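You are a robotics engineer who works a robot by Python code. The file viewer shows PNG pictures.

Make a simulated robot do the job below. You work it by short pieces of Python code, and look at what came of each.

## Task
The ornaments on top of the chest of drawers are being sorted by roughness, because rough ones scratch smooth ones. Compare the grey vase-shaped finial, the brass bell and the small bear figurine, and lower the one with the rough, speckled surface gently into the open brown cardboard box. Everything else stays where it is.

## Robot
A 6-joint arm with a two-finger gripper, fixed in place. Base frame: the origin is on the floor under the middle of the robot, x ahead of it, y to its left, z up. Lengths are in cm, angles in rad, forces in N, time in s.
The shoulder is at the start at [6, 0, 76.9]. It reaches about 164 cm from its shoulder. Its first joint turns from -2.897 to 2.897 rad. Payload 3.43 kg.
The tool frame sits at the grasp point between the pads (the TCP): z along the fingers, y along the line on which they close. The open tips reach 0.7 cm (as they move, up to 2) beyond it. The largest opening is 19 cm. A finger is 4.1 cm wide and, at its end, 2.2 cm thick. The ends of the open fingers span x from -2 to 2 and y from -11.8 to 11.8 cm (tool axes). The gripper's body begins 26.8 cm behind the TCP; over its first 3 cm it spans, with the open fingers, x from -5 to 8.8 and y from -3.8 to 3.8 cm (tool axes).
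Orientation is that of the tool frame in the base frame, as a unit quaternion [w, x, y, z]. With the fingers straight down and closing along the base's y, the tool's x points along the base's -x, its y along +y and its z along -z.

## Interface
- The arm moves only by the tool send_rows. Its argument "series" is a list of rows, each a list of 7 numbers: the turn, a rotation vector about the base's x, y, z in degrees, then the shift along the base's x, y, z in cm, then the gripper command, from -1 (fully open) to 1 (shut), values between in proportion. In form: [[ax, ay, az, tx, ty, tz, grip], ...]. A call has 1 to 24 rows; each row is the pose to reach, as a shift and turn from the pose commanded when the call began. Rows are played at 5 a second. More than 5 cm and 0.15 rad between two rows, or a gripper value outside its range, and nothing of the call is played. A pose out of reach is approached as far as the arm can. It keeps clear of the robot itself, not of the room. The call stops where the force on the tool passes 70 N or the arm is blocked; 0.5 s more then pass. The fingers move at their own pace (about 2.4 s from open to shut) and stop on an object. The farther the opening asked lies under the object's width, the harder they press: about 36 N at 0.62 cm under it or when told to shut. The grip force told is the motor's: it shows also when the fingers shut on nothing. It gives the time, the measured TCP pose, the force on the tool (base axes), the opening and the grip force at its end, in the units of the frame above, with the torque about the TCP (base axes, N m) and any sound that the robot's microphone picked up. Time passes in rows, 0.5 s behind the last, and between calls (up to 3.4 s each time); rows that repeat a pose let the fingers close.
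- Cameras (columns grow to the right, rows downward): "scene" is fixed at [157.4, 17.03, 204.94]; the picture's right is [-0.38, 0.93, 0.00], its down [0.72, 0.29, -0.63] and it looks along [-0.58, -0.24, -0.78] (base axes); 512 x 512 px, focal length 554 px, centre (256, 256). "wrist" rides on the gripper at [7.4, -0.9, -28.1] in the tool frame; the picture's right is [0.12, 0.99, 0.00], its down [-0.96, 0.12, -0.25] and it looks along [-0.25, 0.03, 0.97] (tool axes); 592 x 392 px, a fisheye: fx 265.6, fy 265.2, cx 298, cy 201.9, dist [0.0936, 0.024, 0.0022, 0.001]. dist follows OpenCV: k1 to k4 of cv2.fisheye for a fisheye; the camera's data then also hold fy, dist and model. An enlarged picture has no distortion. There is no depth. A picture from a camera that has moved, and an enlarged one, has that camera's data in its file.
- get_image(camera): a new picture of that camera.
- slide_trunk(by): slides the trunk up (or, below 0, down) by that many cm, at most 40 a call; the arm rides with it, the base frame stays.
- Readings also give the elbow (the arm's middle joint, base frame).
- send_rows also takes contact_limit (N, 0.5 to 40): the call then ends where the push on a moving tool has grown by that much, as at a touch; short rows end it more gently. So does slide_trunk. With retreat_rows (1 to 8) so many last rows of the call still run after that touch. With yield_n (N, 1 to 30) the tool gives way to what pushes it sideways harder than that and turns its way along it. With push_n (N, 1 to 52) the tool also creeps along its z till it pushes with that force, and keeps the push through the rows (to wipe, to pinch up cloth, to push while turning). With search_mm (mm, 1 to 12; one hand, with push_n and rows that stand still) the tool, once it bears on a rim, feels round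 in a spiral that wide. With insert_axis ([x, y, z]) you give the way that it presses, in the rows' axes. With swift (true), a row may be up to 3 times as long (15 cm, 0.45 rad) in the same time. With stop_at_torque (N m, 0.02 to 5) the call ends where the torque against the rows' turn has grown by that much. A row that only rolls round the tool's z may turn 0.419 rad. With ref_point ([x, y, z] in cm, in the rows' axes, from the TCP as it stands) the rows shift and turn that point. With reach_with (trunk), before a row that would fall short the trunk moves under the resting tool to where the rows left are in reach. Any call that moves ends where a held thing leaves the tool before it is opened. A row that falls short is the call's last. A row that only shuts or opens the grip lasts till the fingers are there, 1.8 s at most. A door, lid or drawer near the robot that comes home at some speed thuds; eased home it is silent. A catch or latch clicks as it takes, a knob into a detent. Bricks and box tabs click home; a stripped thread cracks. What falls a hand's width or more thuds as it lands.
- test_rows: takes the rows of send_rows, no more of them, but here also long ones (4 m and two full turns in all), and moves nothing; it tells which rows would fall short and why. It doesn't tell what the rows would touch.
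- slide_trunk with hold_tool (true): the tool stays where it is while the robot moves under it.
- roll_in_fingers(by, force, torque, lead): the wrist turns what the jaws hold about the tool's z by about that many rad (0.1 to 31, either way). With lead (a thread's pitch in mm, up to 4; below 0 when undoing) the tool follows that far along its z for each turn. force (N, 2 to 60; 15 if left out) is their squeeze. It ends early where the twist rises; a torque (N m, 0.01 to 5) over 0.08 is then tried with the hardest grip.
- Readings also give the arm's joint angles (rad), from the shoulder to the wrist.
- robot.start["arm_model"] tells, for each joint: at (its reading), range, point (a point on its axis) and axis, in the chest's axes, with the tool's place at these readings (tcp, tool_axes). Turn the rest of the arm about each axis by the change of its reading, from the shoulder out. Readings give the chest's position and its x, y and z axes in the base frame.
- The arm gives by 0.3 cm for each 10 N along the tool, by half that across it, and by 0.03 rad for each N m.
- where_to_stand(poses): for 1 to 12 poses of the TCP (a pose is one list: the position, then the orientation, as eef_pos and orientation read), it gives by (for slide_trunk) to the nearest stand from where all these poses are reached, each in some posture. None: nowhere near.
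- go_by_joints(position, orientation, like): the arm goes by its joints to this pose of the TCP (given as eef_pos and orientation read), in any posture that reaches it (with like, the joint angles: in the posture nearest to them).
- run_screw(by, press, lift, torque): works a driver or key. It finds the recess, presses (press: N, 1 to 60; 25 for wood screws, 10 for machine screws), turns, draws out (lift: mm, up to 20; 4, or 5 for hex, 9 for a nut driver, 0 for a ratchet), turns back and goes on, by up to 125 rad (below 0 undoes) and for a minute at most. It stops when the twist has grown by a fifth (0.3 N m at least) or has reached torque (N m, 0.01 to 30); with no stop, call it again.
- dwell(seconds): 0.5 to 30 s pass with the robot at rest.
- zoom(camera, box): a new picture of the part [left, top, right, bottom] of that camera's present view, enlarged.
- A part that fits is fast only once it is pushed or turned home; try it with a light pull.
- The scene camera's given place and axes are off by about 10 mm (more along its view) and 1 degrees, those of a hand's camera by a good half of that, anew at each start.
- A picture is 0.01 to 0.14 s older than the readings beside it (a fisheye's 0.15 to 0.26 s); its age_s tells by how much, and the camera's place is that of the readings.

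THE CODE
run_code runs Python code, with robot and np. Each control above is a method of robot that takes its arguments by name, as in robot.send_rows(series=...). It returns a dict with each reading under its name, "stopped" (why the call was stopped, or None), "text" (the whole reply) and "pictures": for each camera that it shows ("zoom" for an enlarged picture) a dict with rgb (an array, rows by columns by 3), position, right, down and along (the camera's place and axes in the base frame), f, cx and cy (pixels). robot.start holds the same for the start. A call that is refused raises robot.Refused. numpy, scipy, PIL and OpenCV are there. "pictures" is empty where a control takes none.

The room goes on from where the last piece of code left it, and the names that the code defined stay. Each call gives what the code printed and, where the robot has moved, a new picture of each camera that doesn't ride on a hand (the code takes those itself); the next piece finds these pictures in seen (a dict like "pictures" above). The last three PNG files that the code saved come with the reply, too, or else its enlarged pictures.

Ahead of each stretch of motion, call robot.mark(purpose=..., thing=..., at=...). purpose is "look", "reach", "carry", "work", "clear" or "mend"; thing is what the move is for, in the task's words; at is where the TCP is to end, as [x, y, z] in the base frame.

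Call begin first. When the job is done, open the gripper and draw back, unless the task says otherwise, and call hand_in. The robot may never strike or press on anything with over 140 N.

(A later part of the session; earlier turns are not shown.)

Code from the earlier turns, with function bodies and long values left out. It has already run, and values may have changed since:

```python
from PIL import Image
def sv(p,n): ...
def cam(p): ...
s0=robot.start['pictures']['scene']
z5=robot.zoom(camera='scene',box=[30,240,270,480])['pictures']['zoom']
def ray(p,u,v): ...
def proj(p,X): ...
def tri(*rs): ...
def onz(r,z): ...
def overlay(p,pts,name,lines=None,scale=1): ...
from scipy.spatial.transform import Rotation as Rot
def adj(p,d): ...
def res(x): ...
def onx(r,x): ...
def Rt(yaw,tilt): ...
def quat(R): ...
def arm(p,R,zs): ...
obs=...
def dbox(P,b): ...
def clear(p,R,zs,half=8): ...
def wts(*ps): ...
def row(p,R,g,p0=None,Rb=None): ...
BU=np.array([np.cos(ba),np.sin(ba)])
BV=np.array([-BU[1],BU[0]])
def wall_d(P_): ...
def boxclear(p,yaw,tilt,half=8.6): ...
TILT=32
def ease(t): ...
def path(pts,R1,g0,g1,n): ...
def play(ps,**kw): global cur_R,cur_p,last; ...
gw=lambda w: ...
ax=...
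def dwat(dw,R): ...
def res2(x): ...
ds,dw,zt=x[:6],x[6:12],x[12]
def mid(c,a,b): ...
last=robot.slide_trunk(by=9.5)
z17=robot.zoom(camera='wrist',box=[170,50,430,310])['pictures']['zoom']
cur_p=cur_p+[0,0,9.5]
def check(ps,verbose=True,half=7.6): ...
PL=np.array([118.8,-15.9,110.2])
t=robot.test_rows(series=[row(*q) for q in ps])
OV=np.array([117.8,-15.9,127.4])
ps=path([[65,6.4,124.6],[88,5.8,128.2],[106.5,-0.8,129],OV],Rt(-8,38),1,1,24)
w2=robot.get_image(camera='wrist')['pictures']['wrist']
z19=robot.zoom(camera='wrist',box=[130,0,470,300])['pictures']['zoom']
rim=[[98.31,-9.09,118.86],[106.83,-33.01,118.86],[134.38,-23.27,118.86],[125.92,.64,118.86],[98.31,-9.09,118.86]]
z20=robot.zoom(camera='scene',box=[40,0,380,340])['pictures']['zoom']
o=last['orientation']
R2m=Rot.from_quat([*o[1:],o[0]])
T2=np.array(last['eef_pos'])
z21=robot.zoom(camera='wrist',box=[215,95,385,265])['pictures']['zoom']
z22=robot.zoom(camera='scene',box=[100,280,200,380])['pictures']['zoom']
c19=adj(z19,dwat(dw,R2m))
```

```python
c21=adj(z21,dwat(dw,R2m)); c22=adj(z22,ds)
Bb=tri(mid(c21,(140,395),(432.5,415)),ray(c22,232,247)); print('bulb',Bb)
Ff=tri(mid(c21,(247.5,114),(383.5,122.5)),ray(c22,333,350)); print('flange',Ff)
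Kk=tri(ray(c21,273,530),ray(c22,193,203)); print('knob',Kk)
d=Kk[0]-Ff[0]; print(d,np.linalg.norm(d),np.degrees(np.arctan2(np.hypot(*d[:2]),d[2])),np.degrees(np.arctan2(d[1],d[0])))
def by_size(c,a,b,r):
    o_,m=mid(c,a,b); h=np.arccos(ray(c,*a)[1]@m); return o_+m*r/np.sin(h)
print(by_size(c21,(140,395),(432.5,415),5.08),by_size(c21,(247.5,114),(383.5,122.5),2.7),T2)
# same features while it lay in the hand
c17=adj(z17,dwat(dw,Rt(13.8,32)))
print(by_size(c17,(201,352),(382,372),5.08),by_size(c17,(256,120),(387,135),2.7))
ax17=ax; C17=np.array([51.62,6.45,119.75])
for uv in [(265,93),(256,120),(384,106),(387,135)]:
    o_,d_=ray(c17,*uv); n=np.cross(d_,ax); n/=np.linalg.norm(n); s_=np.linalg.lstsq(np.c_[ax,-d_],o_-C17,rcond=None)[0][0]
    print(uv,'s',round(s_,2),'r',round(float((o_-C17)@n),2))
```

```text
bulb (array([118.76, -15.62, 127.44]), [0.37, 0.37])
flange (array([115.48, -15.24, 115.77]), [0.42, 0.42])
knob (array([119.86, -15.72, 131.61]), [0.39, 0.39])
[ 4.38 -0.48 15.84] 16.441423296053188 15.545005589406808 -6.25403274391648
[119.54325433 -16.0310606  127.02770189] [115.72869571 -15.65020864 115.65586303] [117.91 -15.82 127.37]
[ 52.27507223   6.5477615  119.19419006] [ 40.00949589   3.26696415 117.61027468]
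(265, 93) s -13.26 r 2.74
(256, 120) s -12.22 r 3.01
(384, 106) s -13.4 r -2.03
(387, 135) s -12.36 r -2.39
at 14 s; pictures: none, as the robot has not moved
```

```python
BC=np.array([117.15,-16.9])
def wall_d(P_):
    a=(P_[:,:2]-BC)@BU; b=(P_[:,:2]-BC)@BV
    din=np.minimum(14.55-abs(a),12.6-abs(b)); dz=np.maximum(0,P_[:,2]-119.1)
    return np.where(dz>0,np.hypot(din,dz),din)
obs['blue']=([71,-19.2,105],[91,-7,126.1])
best=[]
for yaw in (-8,-4,0,4,8):
 u=np.array([np.cos(np.radians(yaw)),np.sin(np.radians(yaw)),0])
 for t1 in (34,36,38):
  for px in np.arange(119,125,.5):
   for py in np.arange(-18,-12,.5):
    p=np.array([px,py,110.2]); p0=p-10.8*u+[0,0,8.6]
    bc=boxclear(p,yaw,t1,8.5); b0=(boxclear(p0,yaw,30,7.8)[0],round(float(wall_d((p0+u)[None])[0]-5.2),1))
    if min(*bc,*b0)<2.2: continue
    c=clear(p,Rt(yaw,t1),86.37)[2]; c0=clear(p0,Rt(yaw,30),86.37)[2]
    best.append((min(min(*bc,*b0)+2,*[v[1] for v in c.values()],*[v[1] for v in c0.values()]),yaw,t1,float(px),float(py),bc,b0,c['elbow'],c['fore'],c['cam'],c0['elbow']))
best.sort(key=lambda b:-b[0])
for b in best[:12]: print(b)
```

```text
(3.9, 0, 36, 120.5, -17.0, (2.5, 4.0), (2.2, 3.2), ('helmet', 4.2), ('helmet', 3.9), ('blue', 4.2), ('helmet', 11.0))
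(3.7, 0, 36, 121.0, -17.0, (2.4, 4.5), (2.4, 3.7), ('helmet', 3.8), ('helmet', 3.7), ('blue', 4.7), ('helmet', 10.5))
(3.7, 0, 38, 121.0, -17.0, (2.4, 4.5), (2.4, 3.7), ('helmet', 4.8), ('helmet', 3.7), ('blue', 3.8), ('helmet', 10.5))
(3.7, 4, 36, 120.0, -16.5, (3.2, 3.6), (2.3, 2.7), ('helmet', 4.2), ('helmet', 3.7), ('blue', 3.8), ('helmet', 11.0))
(3.6, 0, 38, 121.5, -17.0, (2.2, 5.0), (2.6, 4.2), ('helmet', 4.4), ('helmet', 3.6), ('blue', 4.3), ('helmet', 10.0))
(3.6, 0, 38, 122.0, -16.5, (2.5, 4.6), (2.3, 4.8), ('helmet', 4.1), ('helmet', 3.6), ('blue', 4.7), ('helmet', 9.6))
(3.5, 4, 36, 120.5, -16.5, (3.0, 4.1), (2.5, 3.2), ('helmet', 3.8), ('helmet', 3.5), ('blue', 4.3), ('helmet', 10.4))
(3.5, 4, 36, 121.0, -16.0, (3.3, 4.7), (2.2, 3.8), ('helmet', 3.5), ('helmet', 3.5), ('blue', 4.7), ('helmet', 10.0))
(3.5, 4, 38, 121.0, -16.0, (3.3, 4.7), (2.2, 3.8), ('helmet', 4.5), ('helmet', 3.5), ('blue', 3.8), ('helmet', 10.0))
(3.5, 8, 36, 119.5, -16.0, (3.6, 3.3), (2.3, 2.3), ('helmet', 4.1), ('helmet', 3.6), ('blue', 3.5), ('helmet', 10.7))
(3.5, 8, 36, 120.0, -15.5, (3.3, 3.9), (2.2, 2.9), ('helmet', 3.8), ('helmet', 3.5), ('blue', 4.0), ('helmet', 10.3))
(3.4, 0, 38, 122.5, -16.5, (2.4, 4.2), (2.4, 5.3), ('helmet', 3.6), ('helmet', 3.4), ('blue', 5.2), ('helmet', 9.0))
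at 14 s; pictures: none, as the robot has not moved
```

```python
YAW=2; U=np.array([np.cos(np.radians(YAW)),np.sin(np.radians(YAW)),0])
robot.mark(purpose='carry',thing='grey vase-shaped finial',at=[120.8,-16.6,110.2])
P0=np.array([110.2,-17.0,120.3])
play(path([[113.2,-16.6,124.8],P0],Rt(YAW,30),1,1,9))
if last['stopped'] is None and last['wrist_force'][2]<-5.5:
    play([(P0+[0,0,-0.17*i],Rt(YAW,30),1) for i in range(1,17)],contact_limit=2.0)
z23=robot.zoom(camera='wrist',box=[130,0,470,300])['pictures']['zoom']; sv(z23,'z23.png')
z24=robot.zoom(camera='scene',box=[50,230,280,460])['pictures']['zoom']; sv(z24,'z24.png')
```

```text
time: 16.3
eef_pos: [110.26, -16.93, 120.17]
orientation: [0.257, -0.017, 0.966, 0.003]
wrist_force: [-0.4, 0.2, -7.0]
ft_torque: [-0.05, 0.0, 0.0]
opening: 10.0
grip_force: 33.4
joint angles: [0.208, 0.443, 0.0, 1.065, 0.131, 1.129, -0.267]
elbow: [39.92, -7.16, 148.44]
joints allow a turn about the tool's z of: [3.142, -2.618]
trunk travel left (down, up): [-23.9, 0.1]
chest position: [0.06, 0.09, 86.38]
chest axes: [[1.0, 0.0, -0.0003], [0.0, 1.0, -0.0001], [0.0003, 0.0001, 1.0]]
time: 19.1
eef_pos: [110.07, -16.8, 118.53]
orientation: [0.258, -0.016, 0.966, 0.005]
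wrist_force: [-0.6, 0.7, -5.7]
ft_torque: [0.04, 0.05, 0.02]
opening: 10.0
grip_force: 32.9
joint angles: [0.209, 0.438, 0.0, 1.105, 0.134, 1.094, -0.272]
elbow: [39.66, -6.87, 148.3]
joints allow a turn about the tool's z of: [3.142, -2.618]
trunk travel left (down, up): [-23.9, 0.1]
chest position: [0.05, 0.08, 86.37]
chest axes: [[1.0, 0.0001, -0.0003], [-0.0001, 1.0, 0.0], [0.0003, 0.0, 1.0]]
stopped in row 11: the force on the tool changed by as much as was asked; the commanded pose now lies on the row's line, as far along as the tool got
at 19 s; pictures: scene, z23.png, z24.png
```

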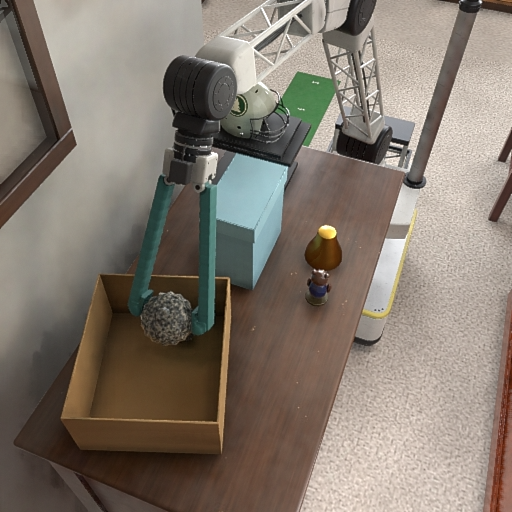

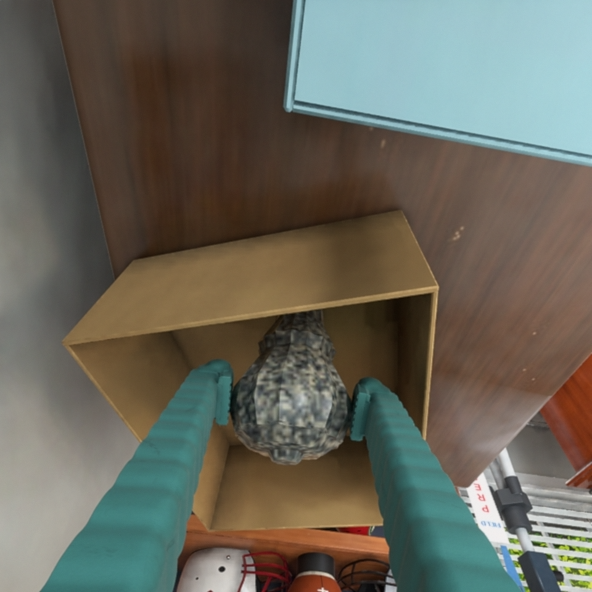

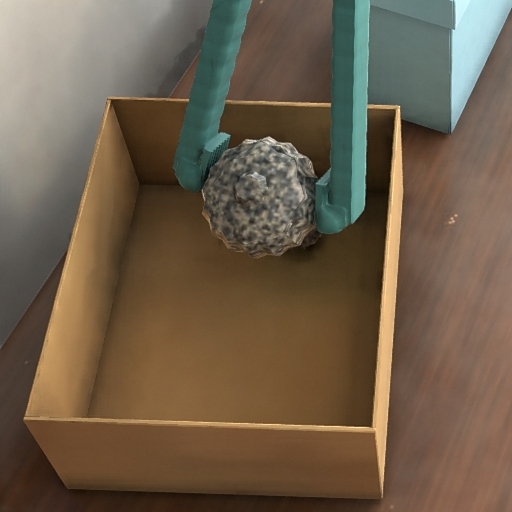

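```python
cur_p=np.array([110.2,-17.0,118.55]); cur_R=Rt(YAW,30); S0=cur_p.copy()
Rr=14.35; f0=np.radians(12.5); f1=np.arccos(np.cos(f0)-(118.55-110.8)/Rr)
ps=[]
for e in np.arange(1,16)/15:
    f=f0+(f1-f0)*e
    ps.append((S0+U*(Rr*(np.sin(f)-np.sin(f0))+0.3*min(1,e*3))+[0,0,Rr*(np.cos(f)-np.cos(f0))],Rt(YAW,30+6*e),1))
E_=ps[-1][0]
ps+=[(E_+i*(U*0.06+[0,0,-0.15]),Rt(YAW,36),1) for i in range(1,10)]
print(E_,ps[-1][0],clear(ps[-4][0],Rt(YAW,36),86.37))
play(ps,contact_limit=6)
z25=robot.zoom(camera='wrist',box=[130,0,470,300])['pictures']['zoom']; sv(z25,'z25.png')
z26=robot.zoom(camera='scene',box=[50,230,280,460])['pictures']['zoom']; sv(z26,'z26.png')
```

```text
[120.30059549 -16.64727943 110.8       ] [120.84026654 -16.6284337  109.45      ] (108.2, [46.0, -8.0, 145.0], {'upper': ('helmet', 5.4), 'elbow': ('helmet', 3.9), 'fore': ('helmet', 3.6), 'cam': ('blue', 4.3), 'fing': ('blue', 12.5)})
time: 20.9
eef_pos: [112.46, -16.92, 117.95]
orientation: [0.268, -0.015, 0.963, 0.005]
wrist_force: [0.9, 0.1, -3.2]
ft_torque: [-0.02, 0.0, -0.04]
opening: 10.0
grip_force: 32.7
joint angles: [0.204, 0.461, 0.0, 1.084, 0.14, 1.072, -0.269]
elbow: [40.92, -7.15, 147.54]
joints allow a turn about the tool's z of: [3.142, -2.618]
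trunk travel left (down, up): [-23.9, 0.1]
chest position: [0.05, 0.08, 86.37]
chest axes: [[1.0, 0.0, -0.0003], [0.0, 1.0, 0.0], [0.0003, 0.0, 1.0]]
stopped in row 4: the force on the tool changed by as much as was asked; the commanded pose now lies on the row's line, as far along as the tool got
at 21 s; pictures: scene, z25.png, z26.png
```

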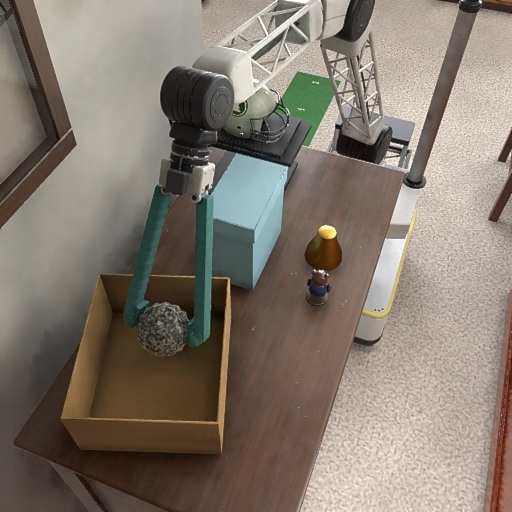

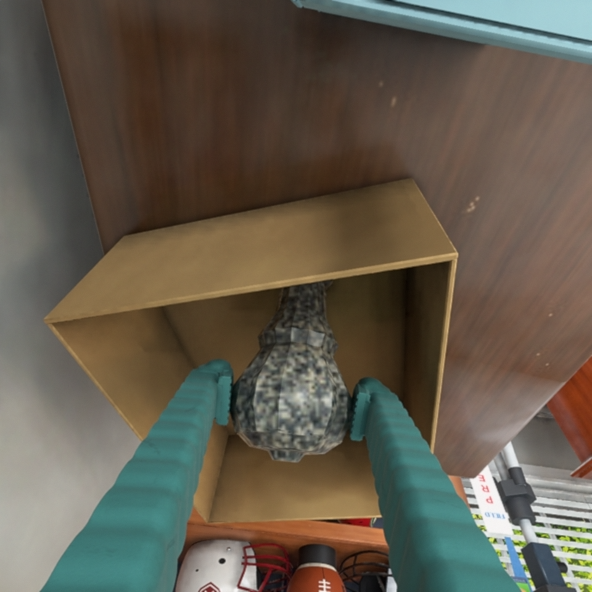

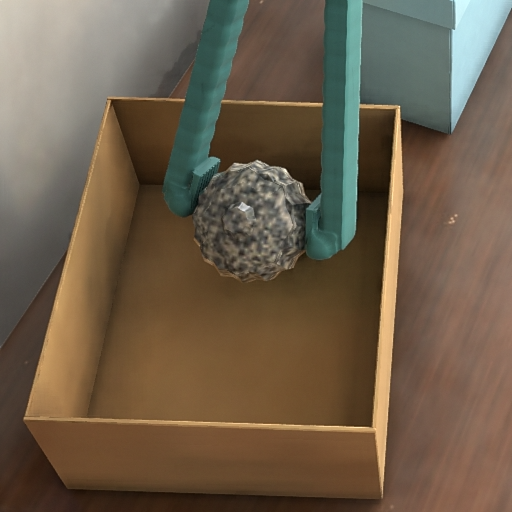

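```python
rest=[(p+U*0.15,R,g) for p,R,g in ps[3:15]]
rest=[((cur_p+rest[0][0])/2+[0,0,0.03],ps[2][1],1)]+rest
print(cur_p,[r[0].round(2) for r in rest[:3]])
play(rest,contact_limit=14)
if last['stopped'] is None:
    E_=cur_p.copy()
    play([(E_+i*(U*0.05+[0,0,-0.13]),Rt(YAW,36),1) for i in range(1,15)],contact_limit=4)
z25=robot.zoom(camera='wrist',box=[130,0,470,300])['pictures']['zoom']; sv(z25,'z25.png')
z26=robot.zoom(camera='scene',box=[50,230,280,460])['pictures']['zoom']; sv(z26,'z26.png')
```

```text
[112.46 -16.92 117.95] [array([113.15, -16.9 , 117.71]), array([113.83, -16.87, 117.41]), array([114.65, -16.84, 117.  ])]
time: 25.8
eef_pos: [120.46, -16.61, 110.97]
orientation: [0.302, -0.018, 0.953, 0.004]
wrist_force: [1.4, 0.3, -1.6]
ft_torque: [-0.05, 0.35, -0.04]
opening: 9.97
grip_force: 33.3
joint angles: [0.19, 0.543, 0.0, 1.114, 0.166, 0.887, -0.291]
elbow: [46.26, -7.6, 144.69]
joints allow a turn about the tool's z of: [3.316, -2.618]
trunk travel left (down, up): [-23.9, 0.1]
chest position: [0.06, 0.08, 86.38]
chest axes: [[1.0, 0.0001, -0.0003], [-0.0001, 1.0, 0.0], [0.0003, 0.0, 1.0]]
time: 27.5
eef_pos: [120.57, -16.62, 110.54]
orientation: [0.305, -0.017, 0.952, 0.003]
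wrist_force: [-1.0, -0.9, -4.4]
ft_torque: [0.02, 0.02, 0.03]
opening: 9.97
grip_force: 32.6
joint angles: [0.19, 0.543, 0.0, 1.124, 0.168, 0.873, -0.295]
elbow: [46.26, -7.6, 144.69]
joints allow a turn about the tool's z of: [3.316, -2.618]
trunk travel left (down, up): [-23.9, 0.1]
chest position: [0.05, 0.07, 86.37]
chest axes: [[1.0, 0.0, -0.0003], [0.0, 1.0, 0.0001], [0.0003, -0.0001, 1.0]]
stopped in row 6: the force on the tool changed by as much as was asked; the commanded pose now lies on the row's line, as far along as the tool got
at 27 s; pictures: scene, z25.png, z26.png
```

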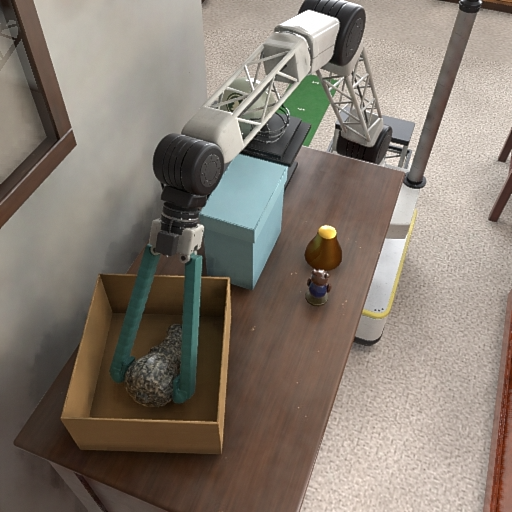

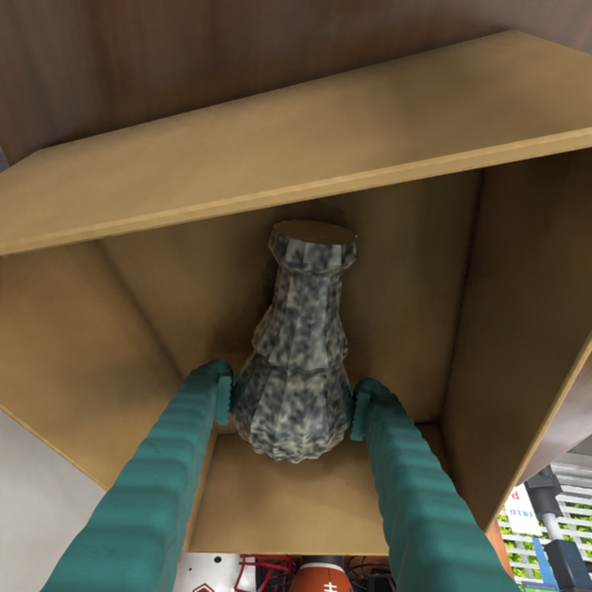

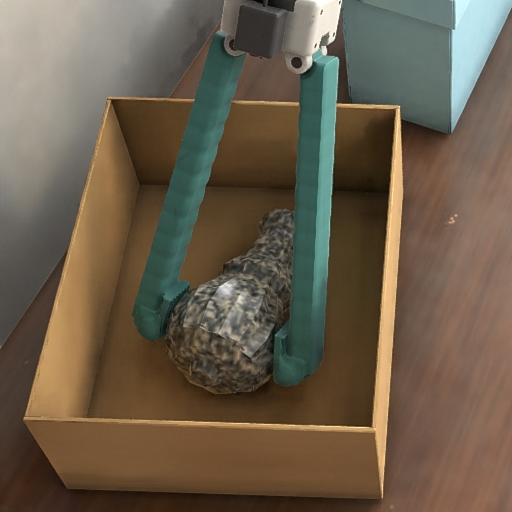

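```python
cur_R=Rt(YAW,36); E_=cur_p.copy()
play([(E_+i*(U*0.02+[0,0,-0.09]),Rt(YAW,36),1) for i in range(1,13)],contact_limit=7)
z26=robot.zoom(camera='scene',box=[100,310,210,420])['pictures']['zoom']; sv(z26,'z26.png')
z27=robot.zoom(camera='wrist',box=[170,50,430,310])['pictures']['zoom']; sv(z27,'z27.png')
```

```text
time: 28.7
eef_pos: [120.64, -16.62, 110.55]
orientation: [0.305, -0.017, 0.952, 0.005]
wrist_force: [-0.2, 1.3, -4.6]
ft_torque: [0.01, 0.11, 0.0]
opening: 9.97
grip_force: 32.8
joint angles: [0.19, 0.543, 0.0, 1.126, 0.173, 0.869, -0.297]
elbow: [46.26, -7.6, 144.69]
joints allow a turn about the tool's z of: [3.316, -2.618]
trunk travel left (down, up): [-23.9, 0.1]
chest position: [0.05, 0.08, 86.37]
chest axes: [[1.0, 0.0, -0.0003], [0.0, 1.0, 0.0], [0.0003, 0.0, 1.0]]
stopped in row 4: the force on the tool changed by as much as was asked; the commanded pose now lies on the row's line, as far along as the tool got
at 29 s; pictures: scene, z26.png, z27.png
```

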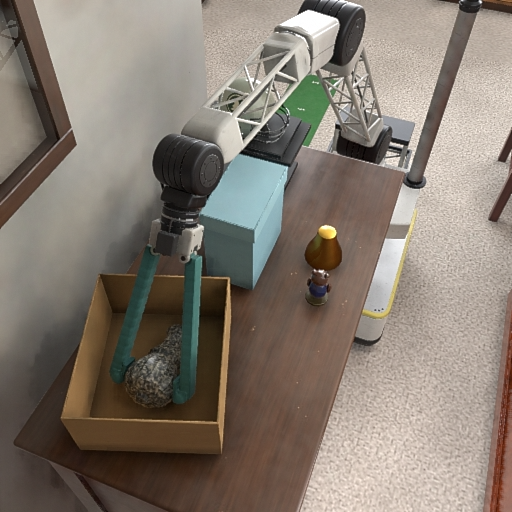

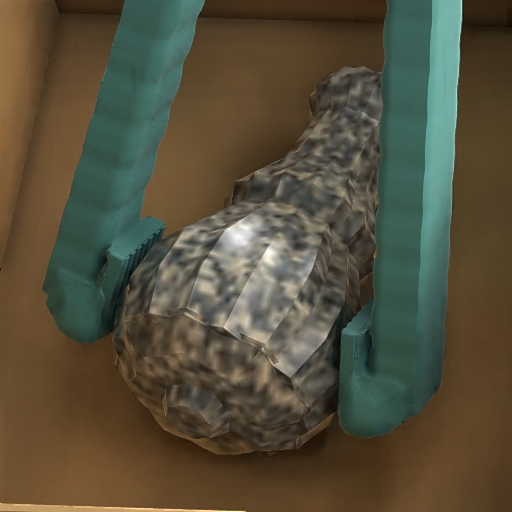

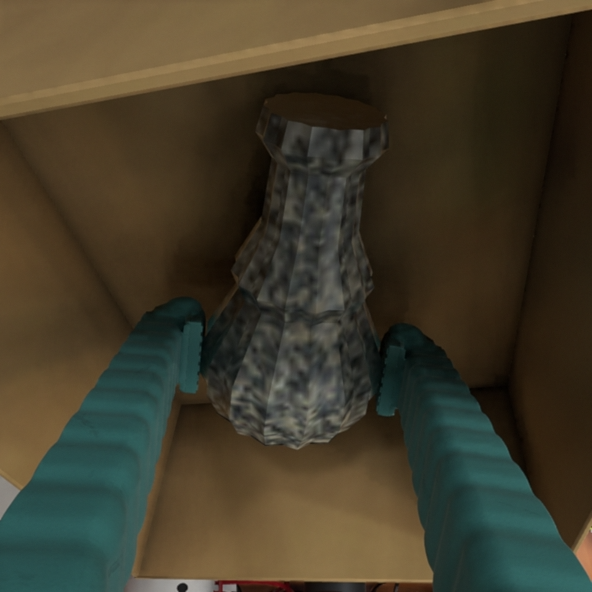

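```python
cur_R=Rt(YAW,36); END=np.array([106.5,-13.5,133.])
robot.mark(purpose='clear',thing='grey vase-shaped finial',at=END.tolist())
ps=[(cur_p.copy(),cur_R,gw(w)) for w in (10.6,12.3)]
up=path([[115.5,-16.6,119.5],END],Rt(YAW,36),gw(12.3),gw(12.3),13)
for p,R,g in up: print(p.round(1),boxclear(p,YAW,36,8.5)[0],min((v[1],k,v[0]) for k,v in clear(p,R,86.37,8.5)[2].items()))
play(ps+up)
z28=robot.zoom(camera='scene',box=[50,230,280,460])['pictures']['zoom']; sv(z28,'z28.png')
z29=robot.zoom(camera='wrist',box=[130,0,470,300])['pictures']['zoom']; sv(z29,'z29.png')
s1=robot.get_image(camera='scene')['pictures']['scene']
Image.fromarray(np.hstack([s0['rgb'],s1['rgb'],np.clip(3*abs(s0['rgb'].astype(int)-s1['rgb']),0,255).astype('uint8')])).save('diff.png')
```

```text
[120.4 -16.6 110.9] 2.9 (4.0, 'fore', 'helmet')
[119.8 -16.7 112. ] 3.1 (4.6, 'cam', 'blue')
[118.9 -16.7 113.7] 3.3 (5.0, 'cam', 'blue')
[117.7 -16.8 115.8] 3.6 (6.2, 'cam', 'blue')
[116.3 -16.7 118.3] 3.4 (7.9, 'fore', 'helmet')
[114.7 -16.5 120.8] 3.0 (9.1, 'fore', 'helmet')
[113.1 -16.1 123.4] 2.8 (10.4, 'fore', 'helmet')
[111.4 -15.5 125.9] 4.5 (11.7, 'fore', 'helmet')
[109.9 -14.9 128.1] 6.6 (13.0, 'fore', 'helmet')
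[108.5 -14.4 130.1] 8.7 (14.0, 'fing', 'blue')
[107.5 -13.9 131.6] 10.3 (14.1, 'fing', 'blue')
[106.8 -13.6 132.6] 11.4 (14.1, 'fing', 'blue')
[106.5 -13.5 133. ] 11.8 (14.1, 'fing', 'blue')
time: 33.2
eef_pos: [106.57, -13.5, 133.06]
orientation: [0.311, -0.017, 0.95, 0.006]
wrist_force: [0.5, -0.1, -0.1]
ft_torque: [0.01, 0.01, 0.01]
opening: 12.32
grip_force: 0.0
joint angles: [0.187, 0.342, 0.0, 1.026, 0.143, 1.159, -0.237]
elbow: [33.76, -4.99, 151.48]
joints allow a turn about the tool's z of: [3.142, -2.618]
trunk travel left (down, up): [-23.9, 0.1]
chest position: [0.04, 0.08, 86.38]
chest axes: [[1.0, 0.0, -0.0001], [0.0, 1.0, 0.0], [0.0001, 0.0, 1.0]]
at 33 s; pictures: scene, z28.png, z29.png, diff.png
```

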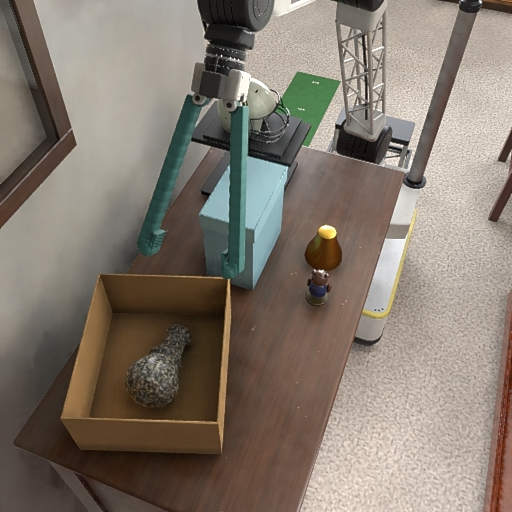

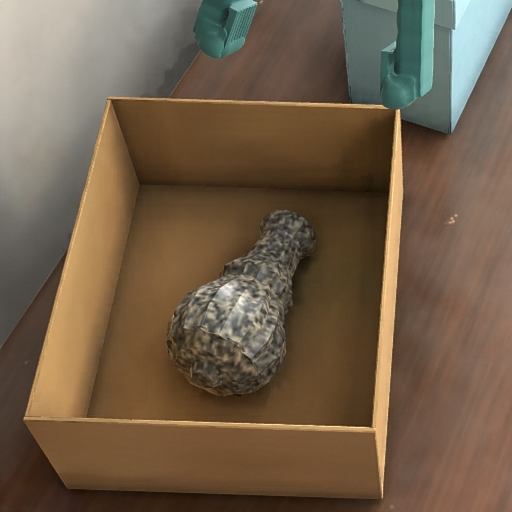

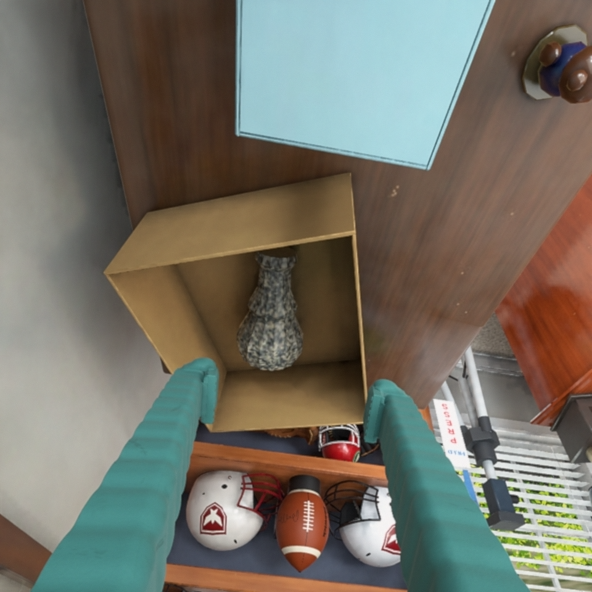

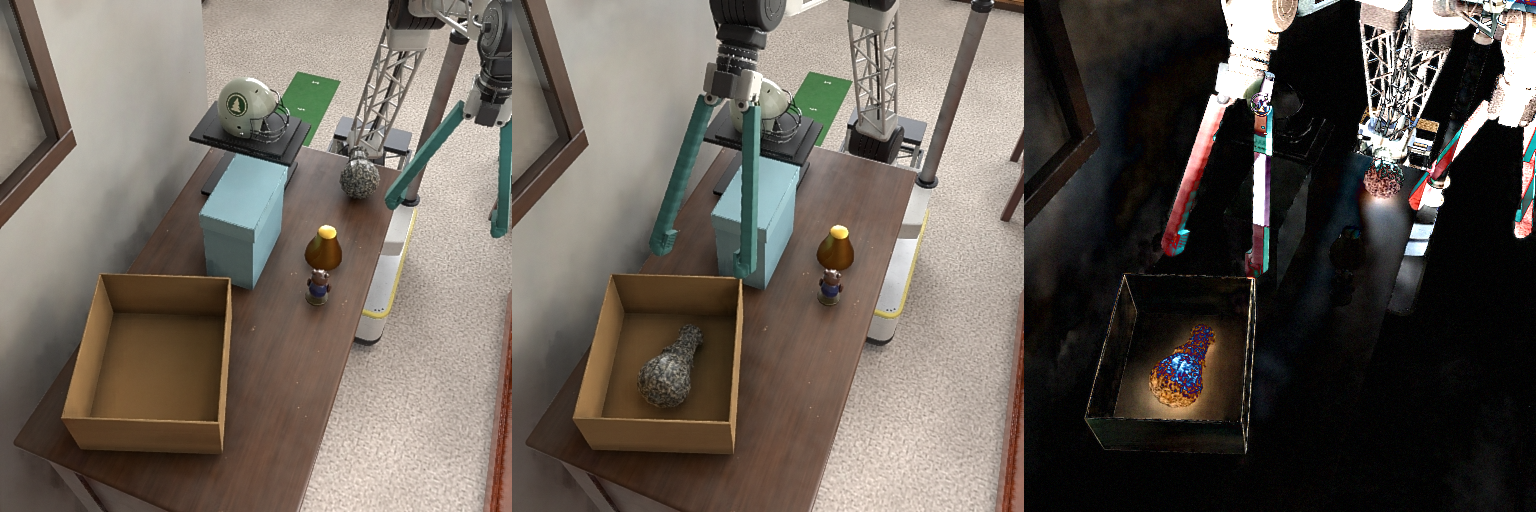

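Request:
hand_in()

```text
Handed in.
```

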